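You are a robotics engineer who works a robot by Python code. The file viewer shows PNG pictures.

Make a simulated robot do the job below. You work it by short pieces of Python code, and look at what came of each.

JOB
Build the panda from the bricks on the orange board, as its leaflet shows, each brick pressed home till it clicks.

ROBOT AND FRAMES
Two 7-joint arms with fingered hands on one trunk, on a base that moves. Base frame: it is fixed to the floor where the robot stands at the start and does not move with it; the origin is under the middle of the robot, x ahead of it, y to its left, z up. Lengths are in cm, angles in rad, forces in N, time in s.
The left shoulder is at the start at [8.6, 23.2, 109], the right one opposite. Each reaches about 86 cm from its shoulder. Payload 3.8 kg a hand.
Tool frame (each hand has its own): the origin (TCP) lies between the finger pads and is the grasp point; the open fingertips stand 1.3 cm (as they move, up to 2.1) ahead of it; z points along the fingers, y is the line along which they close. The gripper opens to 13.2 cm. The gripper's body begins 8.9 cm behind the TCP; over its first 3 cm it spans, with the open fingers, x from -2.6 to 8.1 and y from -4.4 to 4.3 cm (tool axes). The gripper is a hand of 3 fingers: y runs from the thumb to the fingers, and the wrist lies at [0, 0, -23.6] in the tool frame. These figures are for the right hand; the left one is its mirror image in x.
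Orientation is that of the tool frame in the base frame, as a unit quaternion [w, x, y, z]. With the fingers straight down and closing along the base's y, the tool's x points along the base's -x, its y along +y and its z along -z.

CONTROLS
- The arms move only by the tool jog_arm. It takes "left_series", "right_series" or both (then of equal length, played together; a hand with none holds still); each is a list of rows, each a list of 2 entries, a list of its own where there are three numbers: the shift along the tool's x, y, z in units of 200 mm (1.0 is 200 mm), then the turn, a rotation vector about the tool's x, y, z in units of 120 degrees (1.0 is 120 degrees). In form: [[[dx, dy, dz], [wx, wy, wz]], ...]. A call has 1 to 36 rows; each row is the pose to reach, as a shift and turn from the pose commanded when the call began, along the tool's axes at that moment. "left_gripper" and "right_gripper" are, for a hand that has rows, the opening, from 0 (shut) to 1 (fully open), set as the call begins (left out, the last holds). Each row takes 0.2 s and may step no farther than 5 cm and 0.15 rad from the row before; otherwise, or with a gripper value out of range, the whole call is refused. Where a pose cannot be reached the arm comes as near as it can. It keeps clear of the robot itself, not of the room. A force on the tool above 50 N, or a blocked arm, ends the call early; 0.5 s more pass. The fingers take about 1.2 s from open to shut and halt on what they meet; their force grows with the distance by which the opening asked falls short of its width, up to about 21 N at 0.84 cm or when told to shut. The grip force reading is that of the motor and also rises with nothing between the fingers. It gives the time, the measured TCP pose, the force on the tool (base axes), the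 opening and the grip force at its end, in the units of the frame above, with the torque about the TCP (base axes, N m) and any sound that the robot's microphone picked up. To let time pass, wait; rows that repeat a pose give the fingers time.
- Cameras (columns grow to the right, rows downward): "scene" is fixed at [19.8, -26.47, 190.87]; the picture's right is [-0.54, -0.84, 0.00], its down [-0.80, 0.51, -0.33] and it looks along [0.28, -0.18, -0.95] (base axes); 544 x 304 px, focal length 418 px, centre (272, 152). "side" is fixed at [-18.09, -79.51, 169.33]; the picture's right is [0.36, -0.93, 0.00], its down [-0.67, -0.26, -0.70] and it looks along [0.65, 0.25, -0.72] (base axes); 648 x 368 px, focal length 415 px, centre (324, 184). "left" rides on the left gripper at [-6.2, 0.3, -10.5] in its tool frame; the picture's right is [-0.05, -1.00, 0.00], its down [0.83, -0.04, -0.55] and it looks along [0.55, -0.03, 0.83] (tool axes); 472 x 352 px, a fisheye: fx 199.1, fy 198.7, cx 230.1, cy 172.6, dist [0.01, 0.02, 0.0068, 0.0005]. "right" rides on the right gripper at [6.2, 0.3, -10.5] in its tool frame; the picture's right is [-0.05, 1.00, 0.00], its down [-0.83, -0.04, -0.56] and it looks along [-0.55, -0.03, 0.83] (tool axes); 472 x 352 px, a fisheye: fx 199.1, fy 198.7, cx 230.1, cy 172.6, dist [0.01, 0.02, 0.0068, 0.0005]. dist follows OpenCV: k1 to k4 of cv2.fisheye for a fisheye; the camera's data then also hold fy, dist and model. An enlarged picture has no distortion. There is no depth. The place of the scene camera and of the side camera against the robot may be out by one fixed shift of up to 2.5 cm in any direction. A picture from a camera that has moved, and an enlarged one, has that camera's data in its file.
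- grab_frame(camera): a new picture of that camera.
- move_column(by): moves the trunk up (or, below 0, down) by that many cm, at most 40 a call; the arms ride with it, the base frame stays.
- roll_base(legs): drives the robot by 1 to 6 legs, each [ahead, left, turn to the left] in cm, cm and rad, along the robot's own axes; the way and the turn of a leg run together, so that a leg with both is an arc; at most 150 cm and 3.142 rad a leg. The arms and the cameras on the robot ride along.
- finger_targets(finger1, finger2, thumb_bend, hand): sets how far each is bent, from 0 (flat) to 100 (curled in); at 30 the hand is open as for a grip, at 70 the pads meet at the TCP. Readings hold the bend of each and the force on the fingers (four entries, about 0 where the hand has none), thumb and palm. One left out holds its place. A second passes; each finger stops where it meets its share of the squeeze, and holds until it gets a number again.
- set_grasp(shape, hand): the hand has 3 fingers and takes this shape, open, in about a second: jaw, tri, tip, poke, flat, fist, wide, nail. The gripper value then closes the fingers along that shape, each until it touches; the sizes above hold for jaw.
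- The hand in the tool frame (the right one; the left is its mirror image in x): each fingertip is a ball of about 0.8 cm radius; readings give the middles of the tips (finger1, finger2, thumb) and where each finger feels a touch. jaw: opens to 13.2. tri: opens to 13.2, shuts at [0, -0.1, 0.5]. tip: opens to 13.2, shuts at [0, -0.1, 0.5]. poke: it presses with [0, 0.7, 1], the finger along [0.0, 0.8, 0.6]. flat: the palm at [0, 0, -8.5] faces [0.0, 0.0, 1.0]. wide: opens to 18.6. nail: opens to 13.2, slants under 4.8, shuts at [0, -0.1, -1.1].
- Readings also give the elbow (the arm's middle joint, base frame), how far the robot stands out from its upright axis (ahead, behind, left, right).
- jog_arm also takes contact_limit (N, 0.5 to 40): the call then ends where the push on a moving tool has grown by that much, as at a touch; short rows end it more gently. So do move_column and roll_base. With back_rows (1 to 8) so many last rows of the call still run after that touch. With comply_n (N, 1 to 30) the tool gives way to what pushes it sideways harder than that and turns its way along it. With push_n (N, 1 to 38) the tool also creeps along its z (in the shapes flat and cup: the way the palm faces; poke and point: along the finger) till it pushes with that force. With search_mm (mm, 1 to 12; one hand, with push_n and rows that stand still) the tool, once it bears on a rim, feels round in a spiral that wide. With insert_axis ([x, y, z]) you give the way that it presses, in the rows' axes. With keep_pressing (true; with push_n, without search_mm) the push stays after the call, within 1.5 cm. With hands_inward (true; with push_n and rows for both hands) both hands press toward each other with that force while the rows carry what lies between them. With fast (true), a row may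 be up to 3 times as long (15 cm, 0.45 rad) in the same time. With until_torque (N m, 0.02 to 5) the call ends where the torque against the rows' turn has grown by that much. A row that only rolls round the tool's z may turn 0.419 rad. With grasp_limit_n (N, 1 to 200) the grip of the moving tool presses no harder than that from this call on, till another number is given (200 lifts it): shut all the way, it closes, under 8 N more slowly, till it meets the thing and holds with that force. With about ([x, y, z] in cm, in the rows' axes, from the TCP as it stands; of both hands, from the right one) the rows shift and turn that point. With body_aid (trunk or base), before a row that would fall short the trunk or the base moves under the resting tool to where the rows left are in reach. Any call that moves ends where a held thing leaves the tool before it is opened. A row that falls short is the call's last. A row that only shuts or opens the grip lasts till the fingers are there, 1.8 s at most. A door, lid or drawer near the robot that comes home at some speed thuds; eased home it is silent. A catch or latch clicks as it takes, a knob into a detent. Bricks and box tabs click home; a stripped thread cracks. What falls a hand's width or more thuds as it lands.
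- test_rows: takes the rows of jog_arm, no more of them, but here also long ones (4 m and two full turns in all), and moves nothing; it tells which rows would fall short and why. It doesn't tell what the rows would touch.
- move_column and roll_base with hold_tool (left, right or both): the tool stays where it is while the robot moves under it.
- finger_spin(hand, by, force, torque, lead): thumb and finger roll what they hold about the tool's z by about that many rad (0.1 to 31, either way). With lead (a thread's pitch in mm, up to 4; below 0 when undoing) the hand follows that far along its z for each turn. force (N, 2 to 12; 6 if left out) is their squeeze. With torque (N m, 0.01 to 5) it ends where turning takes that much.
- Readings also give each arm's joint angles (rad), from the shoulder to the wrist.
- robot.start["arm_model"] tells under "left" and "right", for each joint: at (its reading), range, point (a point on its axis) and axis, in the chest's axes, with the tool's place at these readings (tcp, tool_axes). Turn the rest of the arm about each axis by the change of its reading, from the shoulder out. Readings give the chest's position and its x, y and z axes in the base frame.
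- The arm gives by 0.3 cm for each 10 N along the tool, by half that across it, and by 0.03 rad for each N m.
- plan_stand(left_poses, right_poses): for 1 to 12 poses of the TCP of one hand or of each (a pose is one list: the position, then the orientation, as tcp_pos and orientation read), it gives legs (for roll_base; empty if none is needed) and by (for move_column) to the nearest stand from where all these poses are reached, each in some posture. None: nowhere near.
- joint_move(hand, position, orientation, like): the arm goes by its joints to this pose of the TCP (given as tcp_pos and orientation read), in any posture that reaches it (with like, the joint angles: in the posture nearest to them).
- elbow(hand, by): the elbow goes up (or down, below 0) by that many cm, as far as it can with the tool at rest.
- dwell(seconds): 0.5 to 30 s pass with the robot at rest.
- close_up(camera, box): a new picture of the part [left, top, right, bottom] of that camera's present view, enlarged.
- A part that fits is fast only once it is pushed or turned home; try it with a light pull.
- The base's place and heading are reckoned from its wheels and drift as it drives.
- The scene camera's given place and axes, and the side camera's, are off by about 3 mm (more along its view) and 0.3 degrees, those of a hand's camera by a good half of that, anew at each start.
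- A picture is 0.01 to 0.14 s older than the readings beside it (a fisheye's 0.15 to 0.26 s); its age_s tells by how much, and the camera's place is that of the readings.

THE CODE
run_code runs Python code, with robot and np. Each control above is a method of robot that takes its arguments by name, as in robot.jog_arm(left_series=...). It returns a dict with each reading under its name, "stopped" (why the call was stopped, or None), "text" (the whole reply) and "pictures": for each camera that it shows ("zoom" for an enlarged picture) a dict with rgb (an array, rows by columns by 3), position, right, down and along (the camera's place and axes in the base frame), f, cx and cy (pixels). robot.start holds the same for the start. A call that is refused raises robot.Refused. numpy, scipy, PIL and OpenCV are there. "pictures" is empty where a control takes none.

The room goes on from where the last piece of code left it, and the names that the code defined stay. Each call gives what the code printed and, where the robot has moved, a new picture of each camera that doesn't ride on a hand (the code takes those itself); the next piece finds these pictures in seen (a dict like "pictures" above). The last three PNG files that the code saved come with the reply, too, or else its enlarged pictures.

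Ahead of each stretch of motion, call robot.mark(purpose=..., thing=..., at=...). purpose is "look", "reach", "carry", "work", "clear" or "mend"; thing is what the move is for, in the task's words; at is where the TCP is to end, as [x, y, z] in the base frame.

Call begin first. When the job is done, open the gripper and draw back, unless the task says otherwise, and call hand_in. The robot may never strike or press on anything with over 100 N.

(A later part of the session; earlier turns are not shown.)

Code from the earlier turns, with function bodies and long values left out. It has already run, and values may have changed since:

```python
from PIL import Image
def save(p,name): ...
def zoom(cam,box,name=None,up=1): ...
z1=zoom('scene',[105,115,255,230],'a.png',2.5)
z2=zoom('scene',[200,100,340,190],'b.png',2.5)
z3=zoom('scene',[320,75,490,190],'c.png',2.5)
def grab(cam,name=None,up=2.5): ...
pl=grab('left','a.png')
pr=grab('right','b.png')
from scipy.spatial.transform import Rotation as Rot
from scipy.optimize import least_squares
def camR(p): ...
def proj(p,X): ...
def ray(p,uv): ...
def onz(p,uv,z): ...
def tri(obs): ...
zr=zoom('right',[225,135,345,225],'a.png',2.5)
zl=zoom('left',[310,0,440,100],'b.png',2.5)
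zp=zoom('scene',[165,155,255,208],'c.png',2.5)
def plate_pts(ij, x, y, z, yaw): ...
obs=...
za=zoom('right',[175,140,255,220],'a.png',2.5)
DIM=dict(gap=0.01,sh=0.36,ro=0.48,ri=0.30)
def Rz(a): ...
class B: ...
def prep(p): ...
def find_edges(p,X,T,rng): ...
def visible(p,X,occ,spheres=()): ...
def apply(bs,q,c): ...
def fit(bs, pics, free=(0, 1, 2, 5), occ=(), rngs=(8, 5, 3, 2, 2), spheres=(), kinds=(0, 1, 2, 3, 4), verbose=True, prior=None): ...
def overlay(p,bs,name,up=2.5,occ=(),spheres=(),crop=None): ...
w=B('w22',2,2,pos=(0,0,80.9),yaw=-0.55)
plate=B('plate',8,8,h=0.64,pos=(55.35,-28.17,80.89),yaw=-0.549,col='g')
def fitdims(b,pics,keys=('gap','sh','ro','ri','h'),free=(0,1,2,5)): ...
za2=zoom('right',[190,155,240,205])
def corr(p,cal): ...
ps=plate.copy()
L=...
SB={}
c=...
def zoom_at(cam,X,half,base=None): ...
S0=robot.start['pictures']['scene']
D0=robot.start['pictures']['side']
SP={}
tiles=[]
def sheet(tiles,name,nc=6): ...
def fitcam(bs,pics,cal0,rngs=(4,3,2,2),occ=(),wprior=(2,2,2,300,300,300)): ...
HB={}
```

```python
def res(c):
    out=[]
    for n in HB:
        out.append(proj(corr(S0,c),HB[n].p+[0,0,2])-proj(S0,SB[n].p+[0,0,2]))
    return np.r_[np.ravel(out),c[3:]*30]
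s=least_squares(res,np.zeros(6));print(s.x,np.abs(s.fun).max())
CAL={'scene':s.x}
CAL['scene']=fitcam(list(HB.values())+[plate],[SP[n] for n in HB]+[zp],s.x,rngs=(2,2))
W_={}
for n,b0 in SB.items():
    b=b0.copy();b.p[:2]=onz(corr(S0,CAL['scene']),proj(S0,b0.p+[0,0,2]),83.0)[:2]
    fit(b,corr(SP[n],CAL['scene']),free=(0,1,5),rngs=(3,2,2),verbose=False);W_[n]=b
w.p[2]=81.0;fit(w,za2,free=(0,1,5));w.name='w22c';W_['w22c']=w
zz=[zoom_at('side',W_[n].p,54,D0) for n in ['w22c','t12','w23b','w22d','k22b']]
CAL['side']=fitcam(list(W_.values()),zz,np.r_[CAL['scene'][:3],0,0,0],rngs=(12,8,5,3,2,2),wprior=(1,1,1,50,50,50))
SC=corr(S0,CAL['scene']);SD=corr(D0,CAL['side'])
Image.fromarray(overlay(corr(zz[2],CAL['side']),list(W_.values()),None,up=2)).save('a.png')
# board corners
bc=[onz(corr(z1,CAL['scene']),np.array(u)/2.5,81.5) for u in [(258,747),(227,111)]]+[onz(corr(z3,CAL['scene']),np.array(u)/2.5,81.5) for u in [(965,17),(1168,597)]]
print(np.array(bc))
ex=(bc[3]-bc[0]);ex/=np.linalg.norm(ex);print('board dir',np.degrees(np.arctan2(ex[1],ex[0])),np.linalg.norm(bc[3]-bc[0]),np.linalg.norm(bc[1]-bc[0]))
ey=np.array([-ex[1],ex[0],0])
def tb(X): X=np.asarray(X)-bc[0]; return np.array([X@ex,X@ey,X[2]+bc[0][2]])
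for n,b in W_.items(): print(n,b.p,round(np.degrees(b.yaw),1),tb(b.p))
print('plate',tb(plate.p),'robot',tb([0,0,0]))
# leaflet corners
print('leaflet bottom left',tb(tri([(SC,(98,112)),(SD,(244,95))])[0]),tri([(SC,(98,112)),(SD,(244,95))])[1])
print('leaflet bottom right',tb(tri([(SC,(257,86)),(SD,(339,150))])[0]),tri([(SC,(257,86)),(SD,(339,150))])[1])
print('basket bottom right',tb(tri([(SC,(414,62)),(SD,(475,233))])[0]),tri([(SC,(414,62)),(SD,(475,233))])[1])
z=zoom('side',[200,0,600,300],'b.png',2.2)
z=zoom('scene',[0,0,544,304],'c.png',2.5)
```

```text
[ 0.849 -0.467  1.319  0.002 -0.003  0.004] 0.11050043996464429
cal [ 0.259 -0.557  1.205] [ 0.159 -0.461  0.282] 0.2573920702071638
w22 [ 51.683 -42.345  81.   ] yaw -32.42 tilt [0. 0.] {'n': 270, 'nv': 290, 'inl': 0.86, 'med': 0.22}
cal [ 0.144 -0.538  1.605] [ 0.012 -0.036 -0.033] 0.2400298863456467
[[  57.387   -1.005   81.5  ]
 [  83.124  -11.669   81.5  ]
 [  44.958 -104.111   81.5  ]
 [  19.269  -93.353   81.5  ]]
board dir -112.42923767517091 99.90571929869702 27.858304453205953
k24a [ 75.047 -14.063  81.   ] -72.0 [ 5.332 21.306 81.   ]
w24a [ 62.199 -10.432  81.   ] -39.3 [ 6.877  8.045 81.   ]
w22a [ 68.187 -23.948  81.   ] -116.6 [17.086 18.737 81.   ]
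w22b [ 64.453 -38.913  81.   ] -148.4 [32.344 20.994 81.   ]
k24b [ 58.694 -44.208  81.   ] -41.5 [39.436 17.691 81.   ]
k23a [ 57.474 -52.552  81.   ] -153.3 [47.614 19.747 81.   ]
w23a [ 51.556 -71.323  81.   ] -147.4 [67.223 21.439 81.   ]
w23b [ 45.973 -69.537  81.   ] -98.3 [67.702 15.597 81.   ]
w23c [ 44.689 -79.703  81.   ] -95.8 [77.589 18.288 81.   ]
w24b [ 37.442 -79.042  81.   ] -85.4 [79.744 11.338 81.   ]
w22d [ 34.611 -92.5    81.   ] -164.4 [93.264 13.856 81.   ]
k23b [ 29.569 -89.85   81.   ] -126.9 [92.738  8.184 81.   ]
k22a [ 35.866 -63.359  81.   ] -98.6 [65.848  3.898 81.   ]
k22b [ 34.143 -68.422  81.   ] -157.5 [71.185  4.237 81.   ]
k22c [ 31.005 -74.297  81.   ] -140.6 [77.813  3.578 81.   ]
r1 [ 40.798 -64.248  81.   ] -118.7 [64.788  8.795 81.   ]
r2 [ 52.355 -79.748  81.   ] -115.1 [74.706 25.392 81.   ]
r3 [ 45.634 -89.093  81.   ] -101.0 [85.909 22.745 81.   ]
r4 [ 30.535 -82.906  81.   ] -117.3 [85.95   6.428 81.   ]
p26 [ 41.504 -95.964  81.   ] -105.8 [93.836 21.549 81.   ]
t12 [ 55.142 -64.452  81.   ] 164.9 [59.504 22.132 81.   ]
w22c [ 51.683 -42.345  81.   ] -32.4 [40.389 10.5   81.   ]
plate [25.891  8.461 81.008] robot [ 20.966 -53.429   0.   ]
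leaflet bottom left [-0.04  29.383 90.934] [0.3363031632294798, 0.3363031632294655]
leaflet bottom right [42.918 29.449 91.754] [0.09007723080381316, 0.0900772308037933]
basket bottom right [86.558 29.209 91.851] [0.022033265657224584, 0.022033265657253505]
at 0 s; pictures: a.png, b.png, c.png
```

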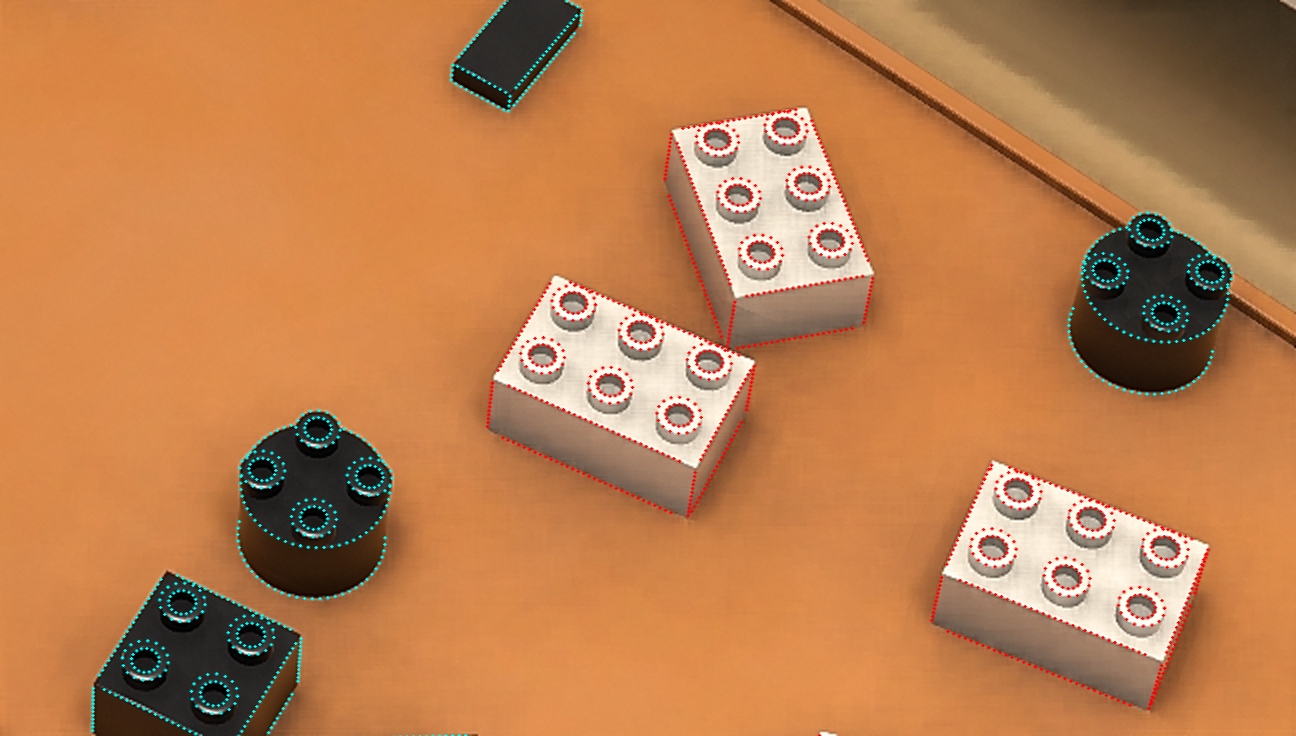

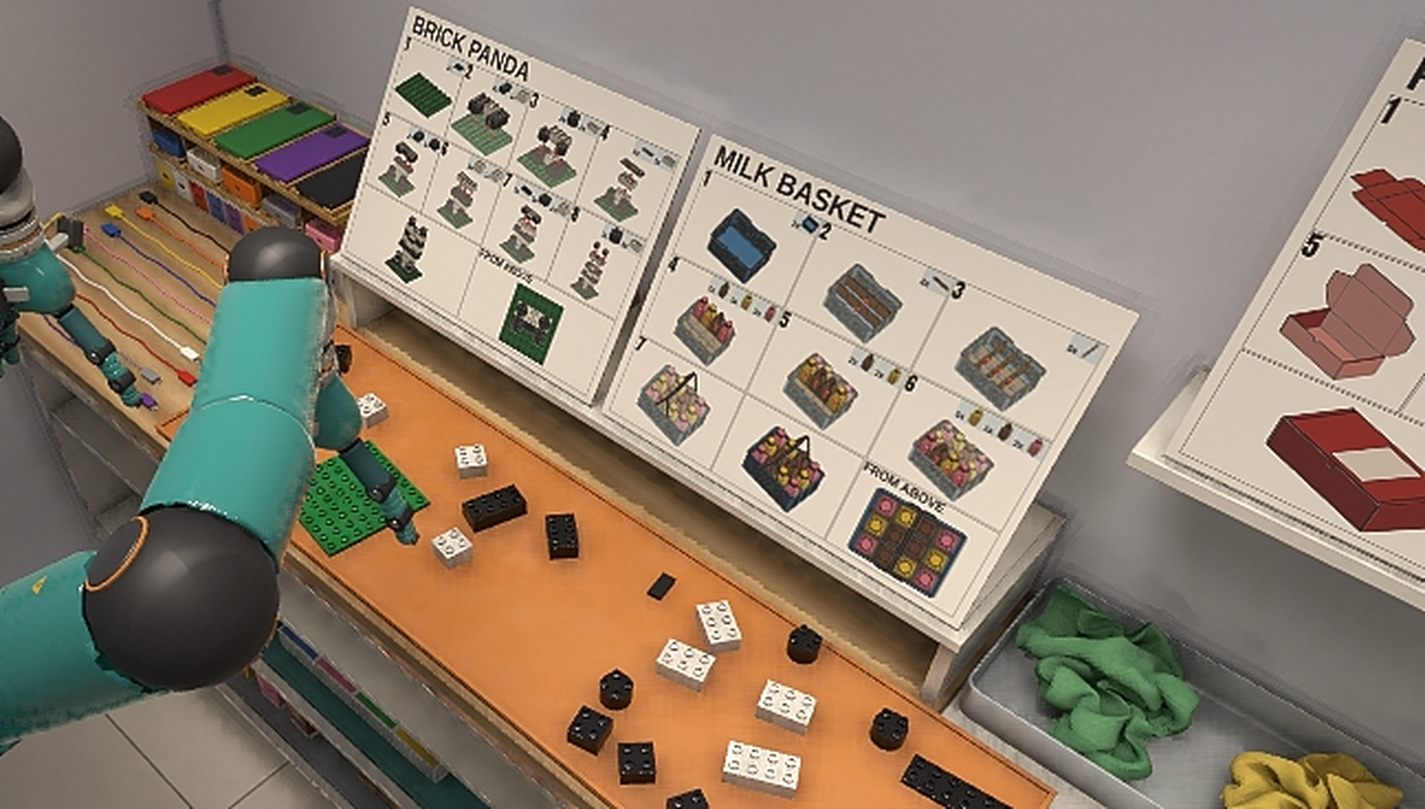

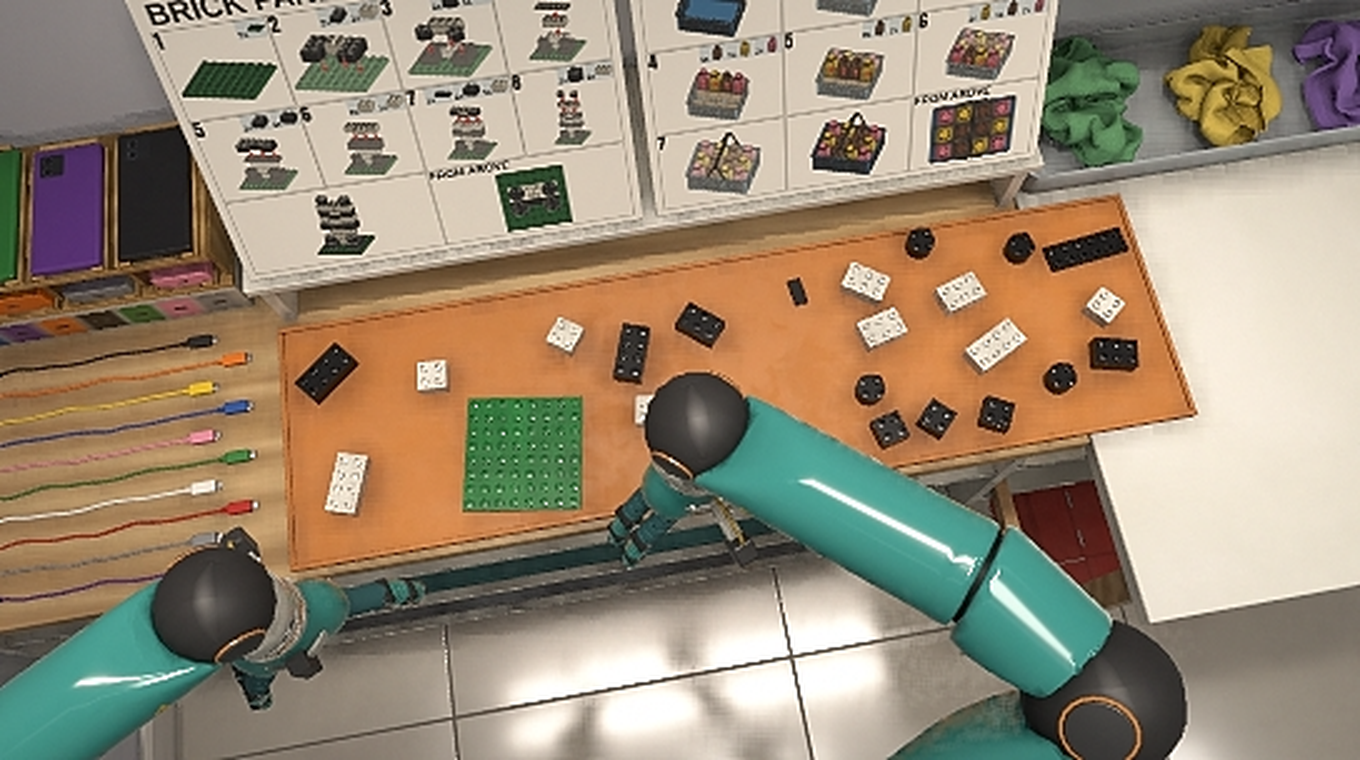

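```python
AM=robot.start['arm_model']
def fk(hand,q,full=False):
    m=AM[hand];R=np.eye(3);t=np.zeros(3);pts=[]
    for i in range(7):
        a=np.array(m['axis'][i]);a=a/np.linalg.norm(a);c=np.array(m['point'][i]);pts.append(R@c+t)
        Ri=Rot.from_rotvec(a*(q[i]-m['at'][i])).as_matrix()
        t=t+R@(c-Ri@c);R=R@Ri
    p=R@np.array(m['tcp'])+t;Rt=R@np.array(m['tool_axes']).T
    return (p,Rt,pts) if full else (p,Rt)
def Rdown(ang):
    # fingers straight down, tool y (thumb to fingers) along the heading ang
    y=np.array([np.cos(ang),np.sin(ang),0]);z=np.array([0,0,-1.]);return np.array([np.cross(y,z),y,z]).T
def q2R(q): return Rot.from_quat([q[1],q[2],q[3],q[0]]).as_matrix()
def R2q(R): q=Rot.from_matrix(R).as_quat();return [float(q[3]),float(q[0]),float(q[1]),float(q[2])]
st=robot.start
CP=np.array(st['chest position']);CR=np.array(st['chest axes']).T
for h in('left','right'):
    p,R=fk(h,st[h+'_joint angles']);print(CR@p+CP,st[h+'_tcp_pos'])
def ik(hand,p,R,q0,cp=CP,cr=CR):
    pc=cr.T@(p-cp);Rc=cr.T@R;rg=np.array(AM[hand]['range'])
    def res(q):
        a,b=fk(hand,q);return np.r_[a-pc,20*Rot.from_matrix(b@Rc.T).as_rotvec(),0.02*(q-q0)]
    s=least_squares(res,np.clip(q0,rg[:,0]+.03,rg[:,1]-.03),bounds=(rg[:,0]+.02,rg[:,1]-.02))
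    return s.x,np.linalg.norm(s.fun[:6])
print('wheels',onz(pl,np.array([[495,300],[580,303],[458,368],[583,370],[455,450],[575,455]])/2.5,5.0))
print('wheels r',onz(pr,np.array([[712,45],[800,52],[780,22],[915,42]])/2.5,5.0))
print('under table',tb(onz(pr,np.array([440,172])/2.5,0.0)),tb(onz(pr,np.array([840,320])/2.5,0.0)))
BA=np.arctan2(ex[1],ex[0]);PV=plate.yaw
def pose(p,ang): return [float(x) for x in p]+R2q(Rdown(ang))
def near(a,ref,per): return a+per*np.round((ref-a)/per)
Z=82.6
lp=[pose([*W_['k24a'].p[:2],Z],W_['k24a'].yaw+np.pi),pose([*W_['w24a'].p[:2],Z],W_['w24a'].yaw-np.pi/2),pose([*W_['w22a'].p[:2],Z],W_['w22a'].yaw),pose([*plate.p[:2],84],PV+np.pi),pose([*plate.p[:2],98],PV+np.pi)]
rp=[pose([*plate.p[:2]+np.array([2,2]),84],PV+np.pi),pose([*plate.p[:2]+np.array([3,2]),103],PV+np.pi),pose([*plate.p[:2]+np.array([3,2]),103],PV+np.pi/2),pose([*W_['p26'].p[:2],81],W_['p26'].yaw-np.pi/2),pose([*W_['p26'].p[:2],90],W_['p26'].yaw-np.pi/2),pose([*W_['r2'].p[:2],Z],BA+np.pi),pose([*W_['w22b'].p[:2],Z],W_['w22b'].yaw),pose([*W_['k22a'].p[:2],Z],W_['k22a'].yaw-np.pi/2),pose([*W_['k23b'].p[:2],Z],W_['k23b'].yaw+np.pi)]
r=robot.plan_stand(left_poses=lp,right_poses=rp);print(r['text'])
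z=zoom('side',[0,200,300,368],'a.png',2)
```

```text
[ 43.451  -6.657 101.006] [43.4, -6.66, 101.1]
[ 37.057 -38.788 100.946] [37.13, -38.86, 100.94]
wheels [[ 13.105   9.68    5.   ]
 [ 13.179  -9.437   5.   ]
 [ -4.492  19.112   5.   ]
 [ -3.676 -11.154   5.   ]
 [-29.215  21.726   5.   ]
 [-28.975 -10.625   5.   ]]
wheels r [[ 11.569 -10.3     5.   ]
 [ 11.238   8.587   5.   ]
 [  5.336   4.103   5.   ]
 [  4.381  36.696   5.   ]]
under table [70.295  5.595  0.   ] [-33.08    4.584  -0.   ]
legs: None
by: None
at 0 s; pictures: scene, side, a.png
```

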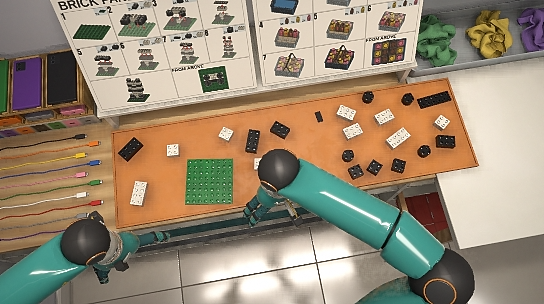

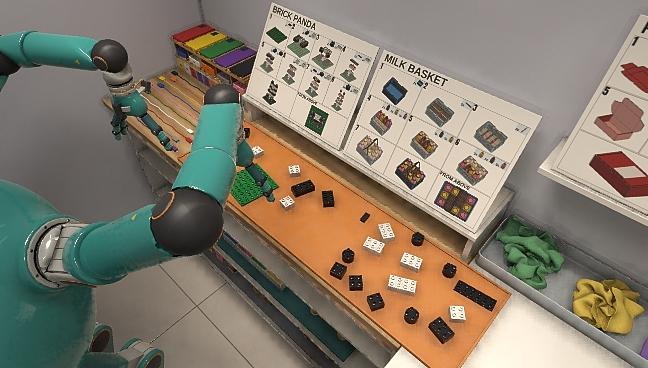

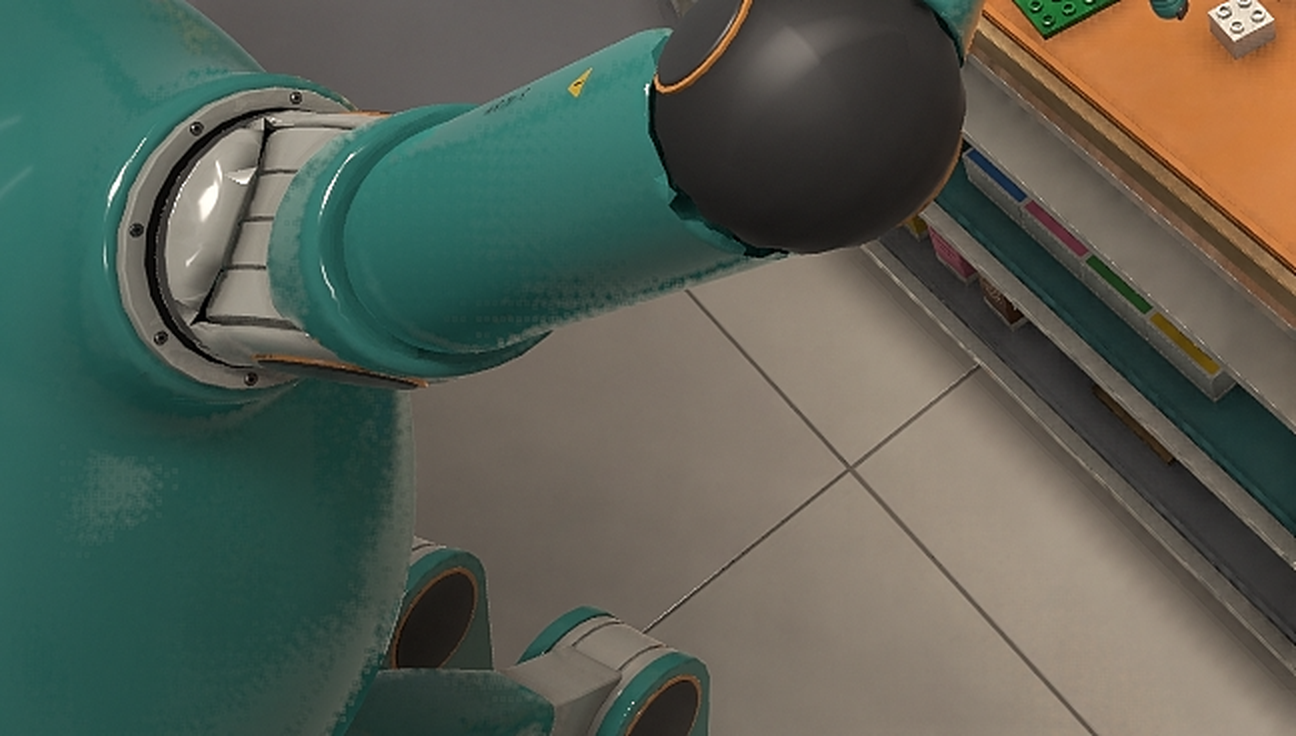

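```python
def stand(tx,ty,dh=0.):
    o=bc[0]+ex*tx+ey*ty;o[2]=0;hd=BA+np.pi/2+dh;R=Rz(hd)
    return o,hd,R@(CP-[0.08,0.14,0])+o,R@CR
rs=np.random.RandomState(0)
def ikbest(hand,ps,cp,cr,n=6):
    q0=np.array(st[hand+'_joint angles']);best=None
    for k in range(n):
        qq=q0.copy()
        if k: qq[6]=[-2,0,2][k%3];qq[:4]=[1.9,1.2,-1.0 if hand=='left' else -1.0,1.3]
        if k>2: qq+=rs.randn(7)*0.4
        q,e=ik(hand,np.array(ps[:3]),q2R(ps[3:]),qq,cp,cr)
        if best is None or e<best[1]-0.01: best=(q,e)
        if e<0.03: break
    return best
for tx,ty,dh in [(37,-32,0),(38,-28,0)]:
    o,hd,cp,cr=stand(tx,ty,dh);print('stand',tx,ty,dh,o,hd)
    for hand,ps in(('left',lp),('right',rp)):
        for p_ in ps:
            q,e=ikbest(hand,p_,cp,cr);print('  ',hand,tb(p_[:3]),q,round(e,2))
for i,p_ in enumerate(rp):
    print(i,robot.plan_stand(right_poses=[p_])['text'].replace('\n',' '))
print(robot.plan_stand(right_poses=rp)['text'])
print(robot.plan_stand(left_poses=lp)['text'])
```

```text
stand 37 -32 0 [ 13.691 -22.997   0.   ] -0.3914640461440908
   left [ 5.332 21.306 82.6  ] [ 1.972  1.408 -1.628  1.7   -1.397  1.298 -0.176] 0.0
   left [ 6.877  8.045 82.6  ] [ 2.016  1.676 -1.697  2.251 -1.504  1.244  2.257] 0.0
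   left [17.086 18.737 82.6  ] [ 2.138  1.21  -1.76   1.843 -1.388  1.226  2.524] 0.0
   left [25.891  8.461 84.   ] [ 2.106  1.1   -1.58   2.179 -1.475  1.311  1.354] 0.0
   left [25.891  8.461 98.   ] [ 2.455  1.177 -1.565  2.086 -1.106  1.461  1.221] 0.0
   right [23.279  9.547 84.   ] [ 2.18   0.323 -1.477  1.489 -1.43   1.411  1.772] 0.0
   right [ 22.898  10.471 103.   ] [ 2.547  0.379 -1.435  1.266 -1.064  1.609  1.592] 0.0
   right [ 22.898  10.471 103.   ] [ 2.795  0.363 -1.833  1.264 -0.697  1.389  2.982] 0.0
   right [93.836 21.549 81.   ] [ 1.247  1.454 -0.733  1.091 -1.605  1.548 -0.173] 0.0
   right [93.836 21.549 90.   ] [ 1.413  1.502 -0.709  1.073 -1.621  1.741 -0.182] 0.0
   right [74.706 25.392 82.6  ] [ 1.432  1.263 -0.8    1.417 -1.692  1.659  2.03 ] 0.0
   right [32.344 20.994 82.6  ] [ 1.883  0.457 -1.161  1.323 -1.72   1.653  0.307] 0.0
   right [65.848  3.898 82.6  ] [-0.109  2.416  0.301  2.307 -1.238  0.806  0.711] 0.0
   right [92.738  8.184 82.6  ] [ 0.616  2.04  -0.604  1.686 -1.141  1.101  1.844] 0.0
stand 38 -28 0 [ 17.007 -25.447   0.   ] -0.3914640461440908
   left [ 5.332 21.306 82.6  ] [ 1.978  1.523 -1.651  1.867 -1.42   1.274 -0.125] 0.0
   left [ 6.877  8.045 82.6  ] [ 2.002  1.791 -1.704  2.385 -1.537  1.239  2.278] 0.0
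   left [17.086 18.737 82.6  ] [ 2.097  1.307 -1.709  2.015 -1.446  1.244  2.612] 0.0
   left [25.891  8.461 84.   ] [ 2.087  1.149 -1.555  2.333 -1.506  1.319  1.464] 0.0
   left [25.891  8.461 98.   ] [ 2.488  1.242 -1.552  2.233 -1.077  1.441  1.304] 0.0
   right [23.279  9.547 84.   ] [ 2.199  0.293 -1.473  1.58  -1.435  1.399  1.897] 0.0
   right [ 22.898  10.471 103.   ] [ 2.597  0.376 -1.443  1.369 -1.015  1.558  1.695] 0.0
   right [ 22.898  10.471 103.   ] [ 2.938  0.331 -1.941  1.366 -0.53   1.282  2.982] 0.0
   right [93.836 21.549 81.   ] [ 1.036  1.583 -0.616  1.33  -1.531  1.491 -0.071] 0.0
   right [93.836 21.549 90.   ] [ 1.179  1.637 -0.56   1.312 -1.515  1.696 -0.078] 0.0
   right [74.706 25.392 82.6  ] [ 1.331  1.348 -0.738  1.627 -1.657  1.648  2.143] 0.0
   right [32.344 20.994 82.6  ] [ 2.049  0.519 -1.428  1.481 -1.51   1.457  0.458] 0.0
   right [65.848  3.898 82.6  ] [-0.02   2.378  0.248  2.462 -1.338  0.811  0.858] 0.0
   right [92.738  8.184 82.6  ] [ 0.681  2.195 -0.81   1.85  -1.045  0.935  1.809] 0.0
0 legs: [] by: 0.0
1 legs: [[7.5, 0.0, 0.0]] by: 0.0
2 legs: [[7.5, 0.0, 0.0]] by: 0.0
3 legs: [[7.5, -30.0, 0.0]] by: 0.0
4 legs: [[7.5, -30.0, 0.0]] by: 0.0
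5 legs: [[7.5, -22.5, 0.0]] by: 0.0
6 legs: [[7.5, -7.5, 0.0]] by: 0.0
7 legs: [] by: 0.0
8 legs: [[0.0, -22.5, 0.0]] by: 0.0
legs: [[7.5, -30.0, 0.0], [0.0, 0.0, 0.262]]
by: 10.0
legs: [[15.0, -15.0, 0.0], [0.0, 0.0, -0.262]]
by: 0.0
at 0 s; pictures: scene, side
```

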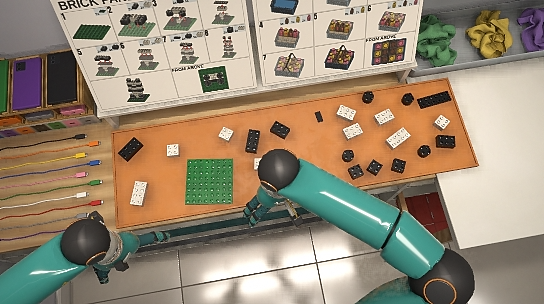

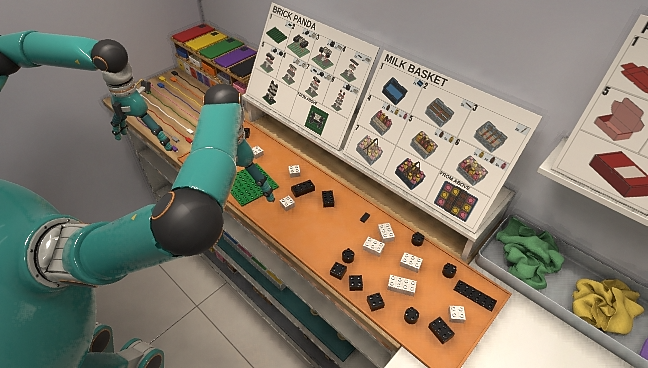

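```python
LAST=dict(robot.start)
def note(r,hand=None,show=True):
    for k,v in r.items():
        if k not in('pictures','text'): LAST[k]=v
    if show:
        hs=[hand] if hand else ['left','right']
        for h in hs:
            if h+'_tcp_pos' in r:
                R=q2R(r[h+'_orientation'])
                print(f"[{r.get('time_s')}] {h} p",r[h+'_tcp_pos'],'ang %.2f'%np.degrees(np.arctan2(R[1,1],R[0,1])),'lean',np.degrees(R[:2,2]).round(2),'F',r[h+'_contact_force'],'T',r[h+'_wrist_torque'],'w',r[h+'_width'],'g',r[h+'_grip_force'])
        if r.get('stopped'): print('  STOPPED:',r['stopped'])
        known=set(robot.start.keys())
        ex_={k:v for k,v in r.items() if k not in known}
        if ex_: print('  ',ex_)
    return r
def cur(h): return np.array(LAST[h+'_tcp_pos'],float),q2R(LAST[h+'_orientation'])
o,hd,cp,cr=stand(36,-32.5)
d=o[:2]-np.array([0.08,0.14]);th=hd-0.004
d=Rz(-0.004)[:2,:2]@d
V=np.array([[np.sin(th),-(1-np.cos(th))],[1-np.cos(th),np.sin(th)]])/th
tw=np.linalg.solve(V,d);print(o,hd,tw)
robot.mark(purpose='reach',thing='the bricks on the orange board',at=[float(x) for x in o+Rz(hd)@np.array([37.1,-38.9,101])])
r=note(robot.roll_base(legs=[[float(tw[0]),float(tw[1]),float(th)]]))
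print(r['text'])
pl=grab('left','a.png',2);pr=grab('right','b.png',2)
```

```text
[ 13.61  -21.882   0.   ] -0.3914640461440908 [ 17.632 -19.129]
[2.4] left p [50.97, -44.5, 101.17] ang 67.63 lean [ 0.11 -0.02] F [0.6, -0.5, 0.3] T [-0.03, 0.03, -0.02] w 13.22 g 0.1
[2.4] right p [32.9, -71.77, 101.19] ang 67.63 lean [0. 0.] F [-0.7, -0.5, -0.3] T [-0.01, -0.03, 0.0] w 13.17 g 0.2
time_s: 2.4
left_tcp_pos: [50.97, -44.5, 101.17]
left_orientation: [0.001, 0.194, 0.981, 0.0]
left_contact_force: [0.6, -0.5, 0.3]
left_wrist_torque: [-0.03, 0.03, -0.02]
left_width: 13.22
left_grip_force: 0.1
left_shape: jaw
left_bend: [30.0, 30.0, 30.0]
left_finger forces: [0.0, 0.1, 0.0, 0.0, 0.1, 0.0]
left_fingertips: [[-1.18, 7.41, 0.48], [1.19, 7.38, 0.49], [-0.03, -7.5, 0.35]]
left_joint angles: [2.412, 0.602, -1.356, 1.548, -1.162, 1.623, -0.082]
left_elbow: [57.33, -15.9, 121.78]
right_tcp_pos: [32.9, -71.77, 101.19]
right_orientation: [0.0, 0.194, 0.981, 0.0]
right_contact_force: [-0.7, -0.5, -0.3]
right_wrist_torque: [-0.01, -0.03, 0.0]
right_width: 13.17
right_grip_force: 0.2
right_shape: jaw
right_bend: [30.0, 30.0, 30.0]
right_finger forces: [0.0, 0.0, 0.0, 0.0, 0.0, 0.1]
right_fingertips: [[1.29, 7.41, 0.52], [-1.18, 7.4, 0.5], [0.01, -7.49, 0.36]]
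right_joint angles: [0.883, 2.262, -0.25, 2.035, -0.92, 1.473, 2.032]
right_elbow: [2.76, -71.44, 125.83]
trunk travel left (down, up): [-37.5, 10.7]
robot x, y, heading: [13.04, -21.66, -0.391]
stands out: [52.1, 28.0, 30.7, 57.8]
chest position: [17.28, -23.38, 107.5]
chest axes: [[0.8257, -0.3404, -0.4499], [0.3807, 0.9247, -0.0009], [0.4163, -0.1705, 0.8931]]
at 2 s; pictures: scene, side, a.png, b.png
```

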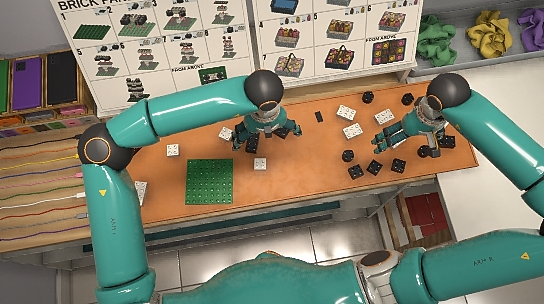

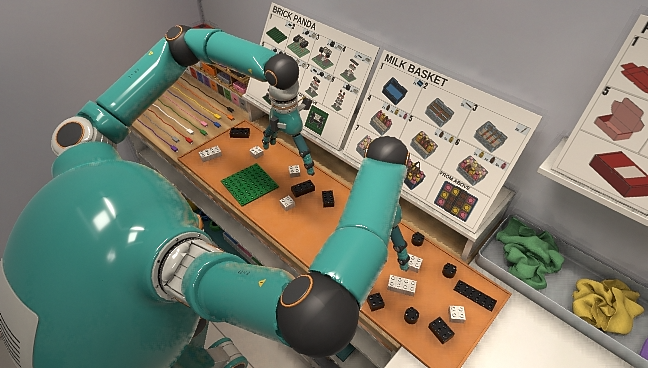

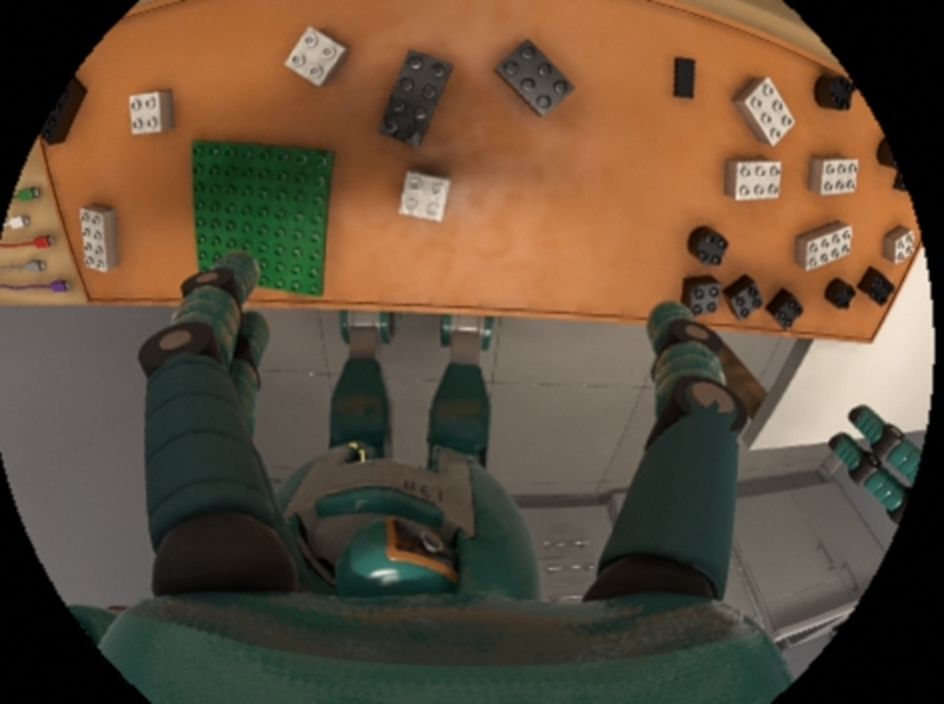

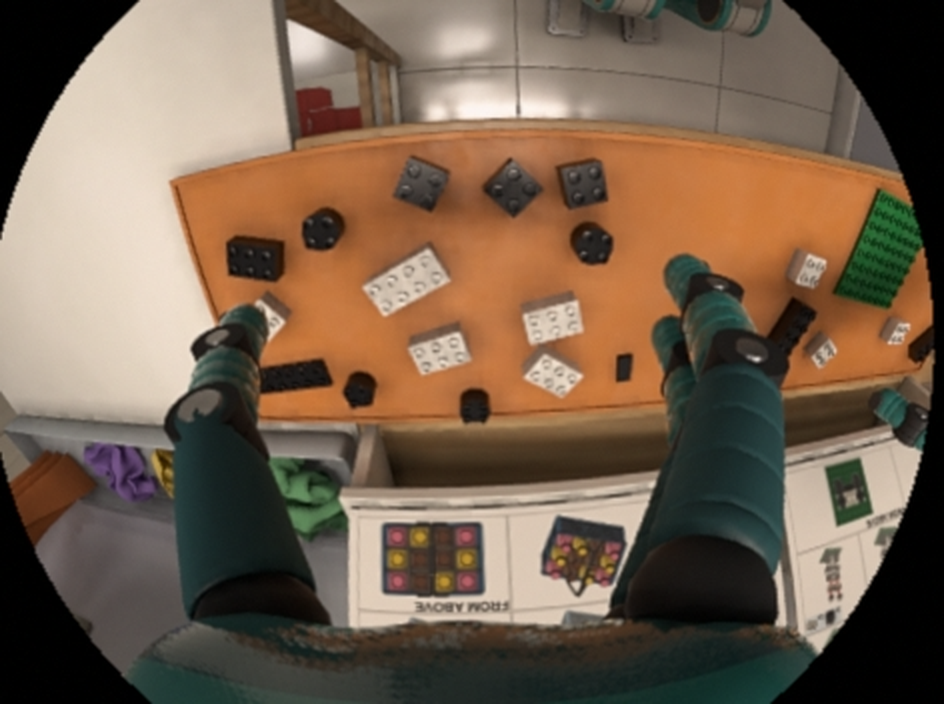

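```python
import copy
def cp_(bs): return [b.copy() for b in bs]
ZL=[zoom('left',bx) for bx in([90,10,240,160],[150,10,300,160],[290,20,420,150])]
ZR=[zoom('right',bx) for bx in([170,70,320,220],[100,90,230,220],[330,80,450,200])]
names=list(W_)
for pics,nm in((ZL,'L'),(ZR,'R')):
    bs=cp_([plate]+[W_[n] for n in names])
    fit(bs,pics,free=(0,1,5),rngs=(14,10,6,4));fit(bs,pics,free=(0,1,2,5),rngs=(4,3,2,2));
    bs2=cp_(bs);fit(bs2,pics,free=range(6),rngs=(2,2))
    print([ (n,(b.p-W_[n].p).round(2)) for n,b in zip(names,bs[1:]) if n in('w22c','w23b','k23b')])
    overlay(pics[0],bs,'a.png' if nm=='L' else 'b.png',up=2)
    if nm=='L': BL=bs
    else: BR=bs
```

```text
plate [ 55.409 -27.909  81.008] yaw -31.44 tilt [0. 0.] {'n': 10009, 'nv': 10353, 'inl': 0.33, 'med': 1.14}
plate [ 55.401 -27.783  80.715] yaw -31.44 tilt [0. 0.] {'n': 9895, 'nv': 10442, 'inl': 0.75, 'med': 0.31}
plate [ 55.403 -27.758  80.645] yaw -31.43 tilt [0.021 0.139] {'n': 9931, 'nv': 10442, 'inl': 0.79, 'med': 0.26}
[('w23b', array([ 0.03,  0.39, -0.29])), ('k23b', array([ 0.  ,  0.41, -0.29])), ('w22c', array([ 0.06,  0.39, -0.29]))]
plate [ 55.102 -27.533  81.008] yaw -31.15 tilt [0. 0.] {'n': 13153, 'nv': 13409, 'inl': 0.5, 'med': 0.68}
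plate [ 55.074 -27.517  81.139] yaw -31.17 tilt [0. 0.] {'n': 12527, 'nv': 13388, 'inl': 0.75, 'med': 0.32}
plate [ 55.078 -27.519  81.129] yaw -31.17 tilt [-0.113  0.042] {'n': 12524, 'nv': 13394, 'inl': 0.75, 'med': 0.32}
[('w23b', array([-0.11,  0.62,  0.13])), ('k23b', array([-0.03,  0.56,  0.13])), ('w22c', array([-0.2 ,  0.64,  0.13]))]
at 2 s; pictures: a.png, b.png
```

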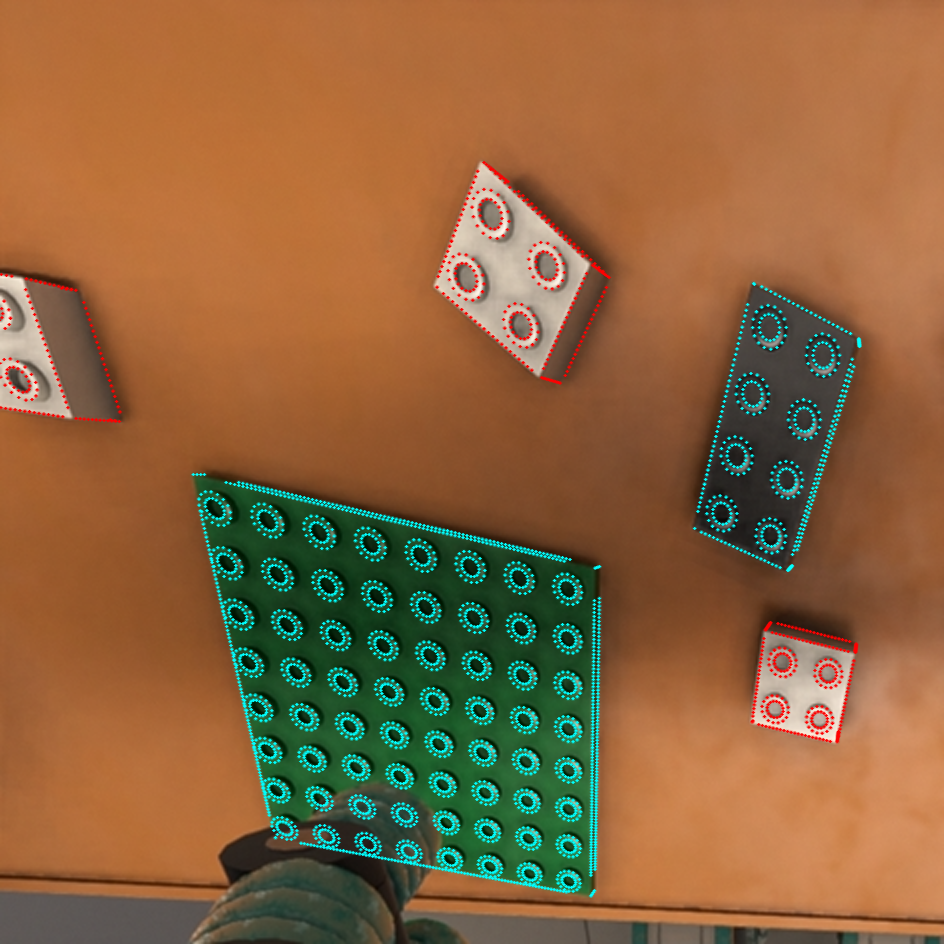

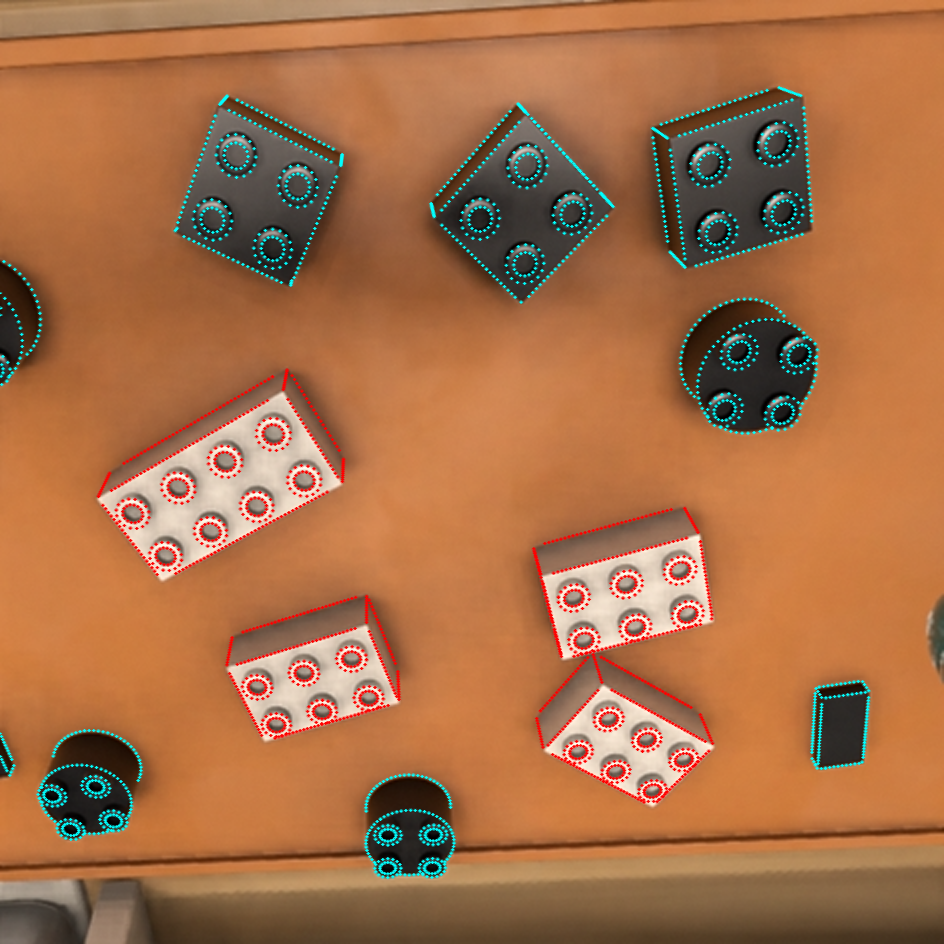

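```python
# world map after the drive: mean of the two hand cameras
def meanmap(A,Bs):
    out=[]
    for a,b in zip(A,Bs):
        c=a.copy();c.p=(a.p+b.p)/2;c.p[2]=80.93;c.R=Rz((a.yaw+near(b.yaw,a.yaw,2*np.pi))/2);out.append(c)
    return out
M=meanmap(BL,BR);W0=W_;plate0=plate
plate=M[0];W_={n:b for n,b in zip(names,M[1:])};ZT=80.93
for n in W_: W_[n].name=n
PV=plate.yaw;print(plate.p,np.degrees(PV))
def ang_of(R): return np.arctan2(R[1,1],R[0,1])
def curve(pts,rad=4.0,n=400):
    pts=[np.array(p,float) for p in pts];out=[pts[0]]
    for i in range(1,len(pts)-1):
        a,b,c=pts[i-1],pts[i],pts[i+1];la=np.linalg.norm(b-a);lc=np.linalg.norm(c-b)
        if la<1e-6 or lc<1e-6: continue
        ra=min(rad,la*(0.9 if i==1 else 0.5));rc=min(rad,lc*(0.9 if i==len(pts)-2 else 0.5))
        s=b+(a-b)/la*ra;e=b+(c-b)/lc*rc
        for t in np.linspace(0,1,20): out.append((1-t)**2*s+2*t*(1-t)*b+t*t*e)
    out.append(pts[-1]);out=np.array(out)
    L=np.r_[0,np.cumsum(np.linalg.norm(np.diff(out,axis=0),axis=1))]
    return (lambda s:np.array([np.interp(s*L[-1],L,out[:,k]) for k in range(3)])),L[-1]
def prof(n,ramp=0.3):
    t=(np.arange(n*20)+0.5)/(n*20);v=np.minimum(1,np.minimum(t,1-t)/ramp);v=np.sin(v*np.pi/2)**1.3+0.02
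    s=np.cumsum(v);s/=s[-1];return s[19::20]
def plan(hand,pts,R1=None,turn=None,n=None,vmax=4.2,rad=4.0,win=(0.,1.),nmin=2):
    # poses along a rounded path through pts; turn: the angle about the vertical (rad) if the long way round is meant
    p0,R0=cur(hand);R1=R0 if R1 is None else R1
    f,L=curve([p0]+list(pts),rad)
    da=near(ang_of(R1)-ang_of(R0),0 if turn is None else turn,2*np.pi)
    rest=Rot.from_matrix((Rz(da)@R0).T@R1).as_rotvec()
    def poses(n):
        ss=prof(n);tt=(np.arange(n)+1)/n;out=[]
        ks=np.interp(np.clip((tt-win[0])/(win[1]-win[0]),0,1),np.r_[0,(np.arange(40)+1)/40],np.r_[0,prof(40,0.2)])
        for s,k in zip(ss,ks): out.append((f(s),Rz(da*k)@R0@Rot.from_rotvec(rest*k).as_matrix()))
        return out
    if n: return poses(n)
    for n in range(nmin,80):
        ps=poses(n);al=[(p0,R0)]+ps
        dp=max(np.linalg.norm(a[0]-b[0]) for a,b in zip(al,al[1:]));dr=max(Rot.from_matrix(a[1].T@b[1]).magnitude() for a,b in zip(al,al[1:]))
        if dp<=vmax and dr<=0.145: return ps
def rows(hand,ps,ref=None):
    p0,R0=ref or cur(hand);out=[]
    for p,R in ps:
        out.append([(R0.T@(p-p0)/20).tolist(),(Rot.from_matrix(R0.T@R).as_rotvec()/(2*np.pi/3)).tolist()])
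    return out
def test(hand,ps):
    r=robot.test_rows(**{hand+'_series':rows(hand,ps)});return r['text']
def run(hand,ps,grip=None,show=True,**kw):
    a={hand+'_series':rows(hand,ps)}
    if grip is not None: a[hand+'_gripper']=float(np.clip(grip,0,1))
    return note(robot.jog_arm(**a,**kw),hand,show)
def mark(purpose,thing,at): robot.mark(purpose=purpose,thing=thing,at=[round(float(x),2) for x in at])
UP=np.array([0,0,1.])
b=W_['w22a'];a=near(b.yaw,PV+np.pi,np.pi/2);print(np.degrees(a))
hov=np.r_[b.p[:2],ZT+6.5]
ps=plan('left',[hov+UP*5,hov],Rdown(a),rad=9)
print(len(ps),test('left',ps))
```

```text
[ 55.238 -27.65   80.93 ] -31.30350724477916
153.48026526372388
13 every row is in reach
left fingertips at the last pose, as now bent (base frame): [[62.0, -19.1, 86.8], [60.9, -21.2, 86.8], [74.8, -26.8, 86.9]]
at 2 s; pictures: scene, side
```

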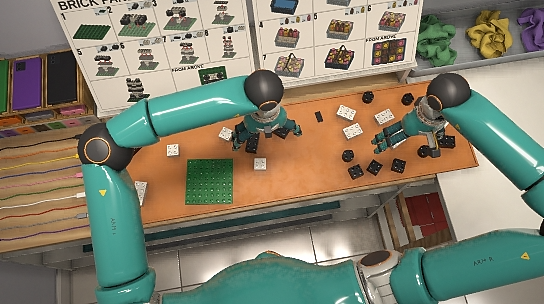

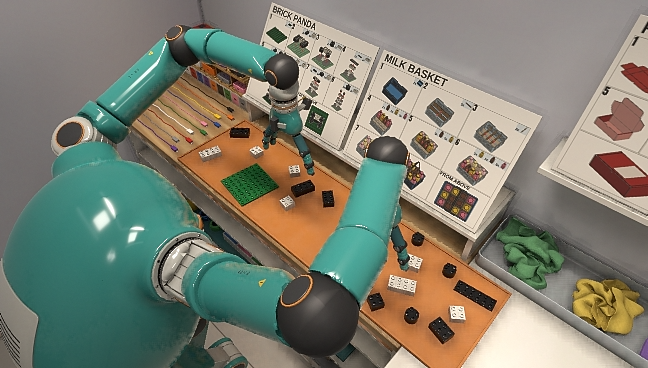

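```python
mark('reach','white 2x2 brick',np.r_[b.p[:2],ZT+2.4])
r=run('left',ps,grip=5.0/13.2)
print(r['left_fingertips'],r['left_bend'],r['left_joint angles'])
pl=grab('left','a.png',2)
z=zoom_at('left',b.p+UP,70,pl)
bb=b.copy();fit(bb,z,rngs=(14,10,6,4,3,2,2));overlay(z,bb,'b.png',up=2);print(b.p,np.degrees(b.yaw))
```

```text
[5.4] left p [68.21, -23.52, 87.21] ang 153.76 lean [-0.22  0.13] F [0.9, -0.5, -0.2] T [-0.03, 0.0, 0.0] w 5.01 g 0.2
   {"left joints allow a turn about the tool's z of": [3.84, -2.094]}
[[-1.18, 3.26, 0.56], [1.19, 3.22, 0.51], [0.0, -3.4, 0.33]] [55.0, 55.0, 55.0] [2.14, 1.22, -1.632, 1.817, -1.344, 1.36, 0.948]
w22a [ 67.948 -23.878  80.644] yaw -115.94 tilt [0. 0.] {'n': 239, 'nv': 260, 'inl': 0.85, 'med': 0.17}
[ 68.09  -23.416  80.93 ] -116.51973473627612
at 5 s; pictures: scene, side, a.png, b.png
```

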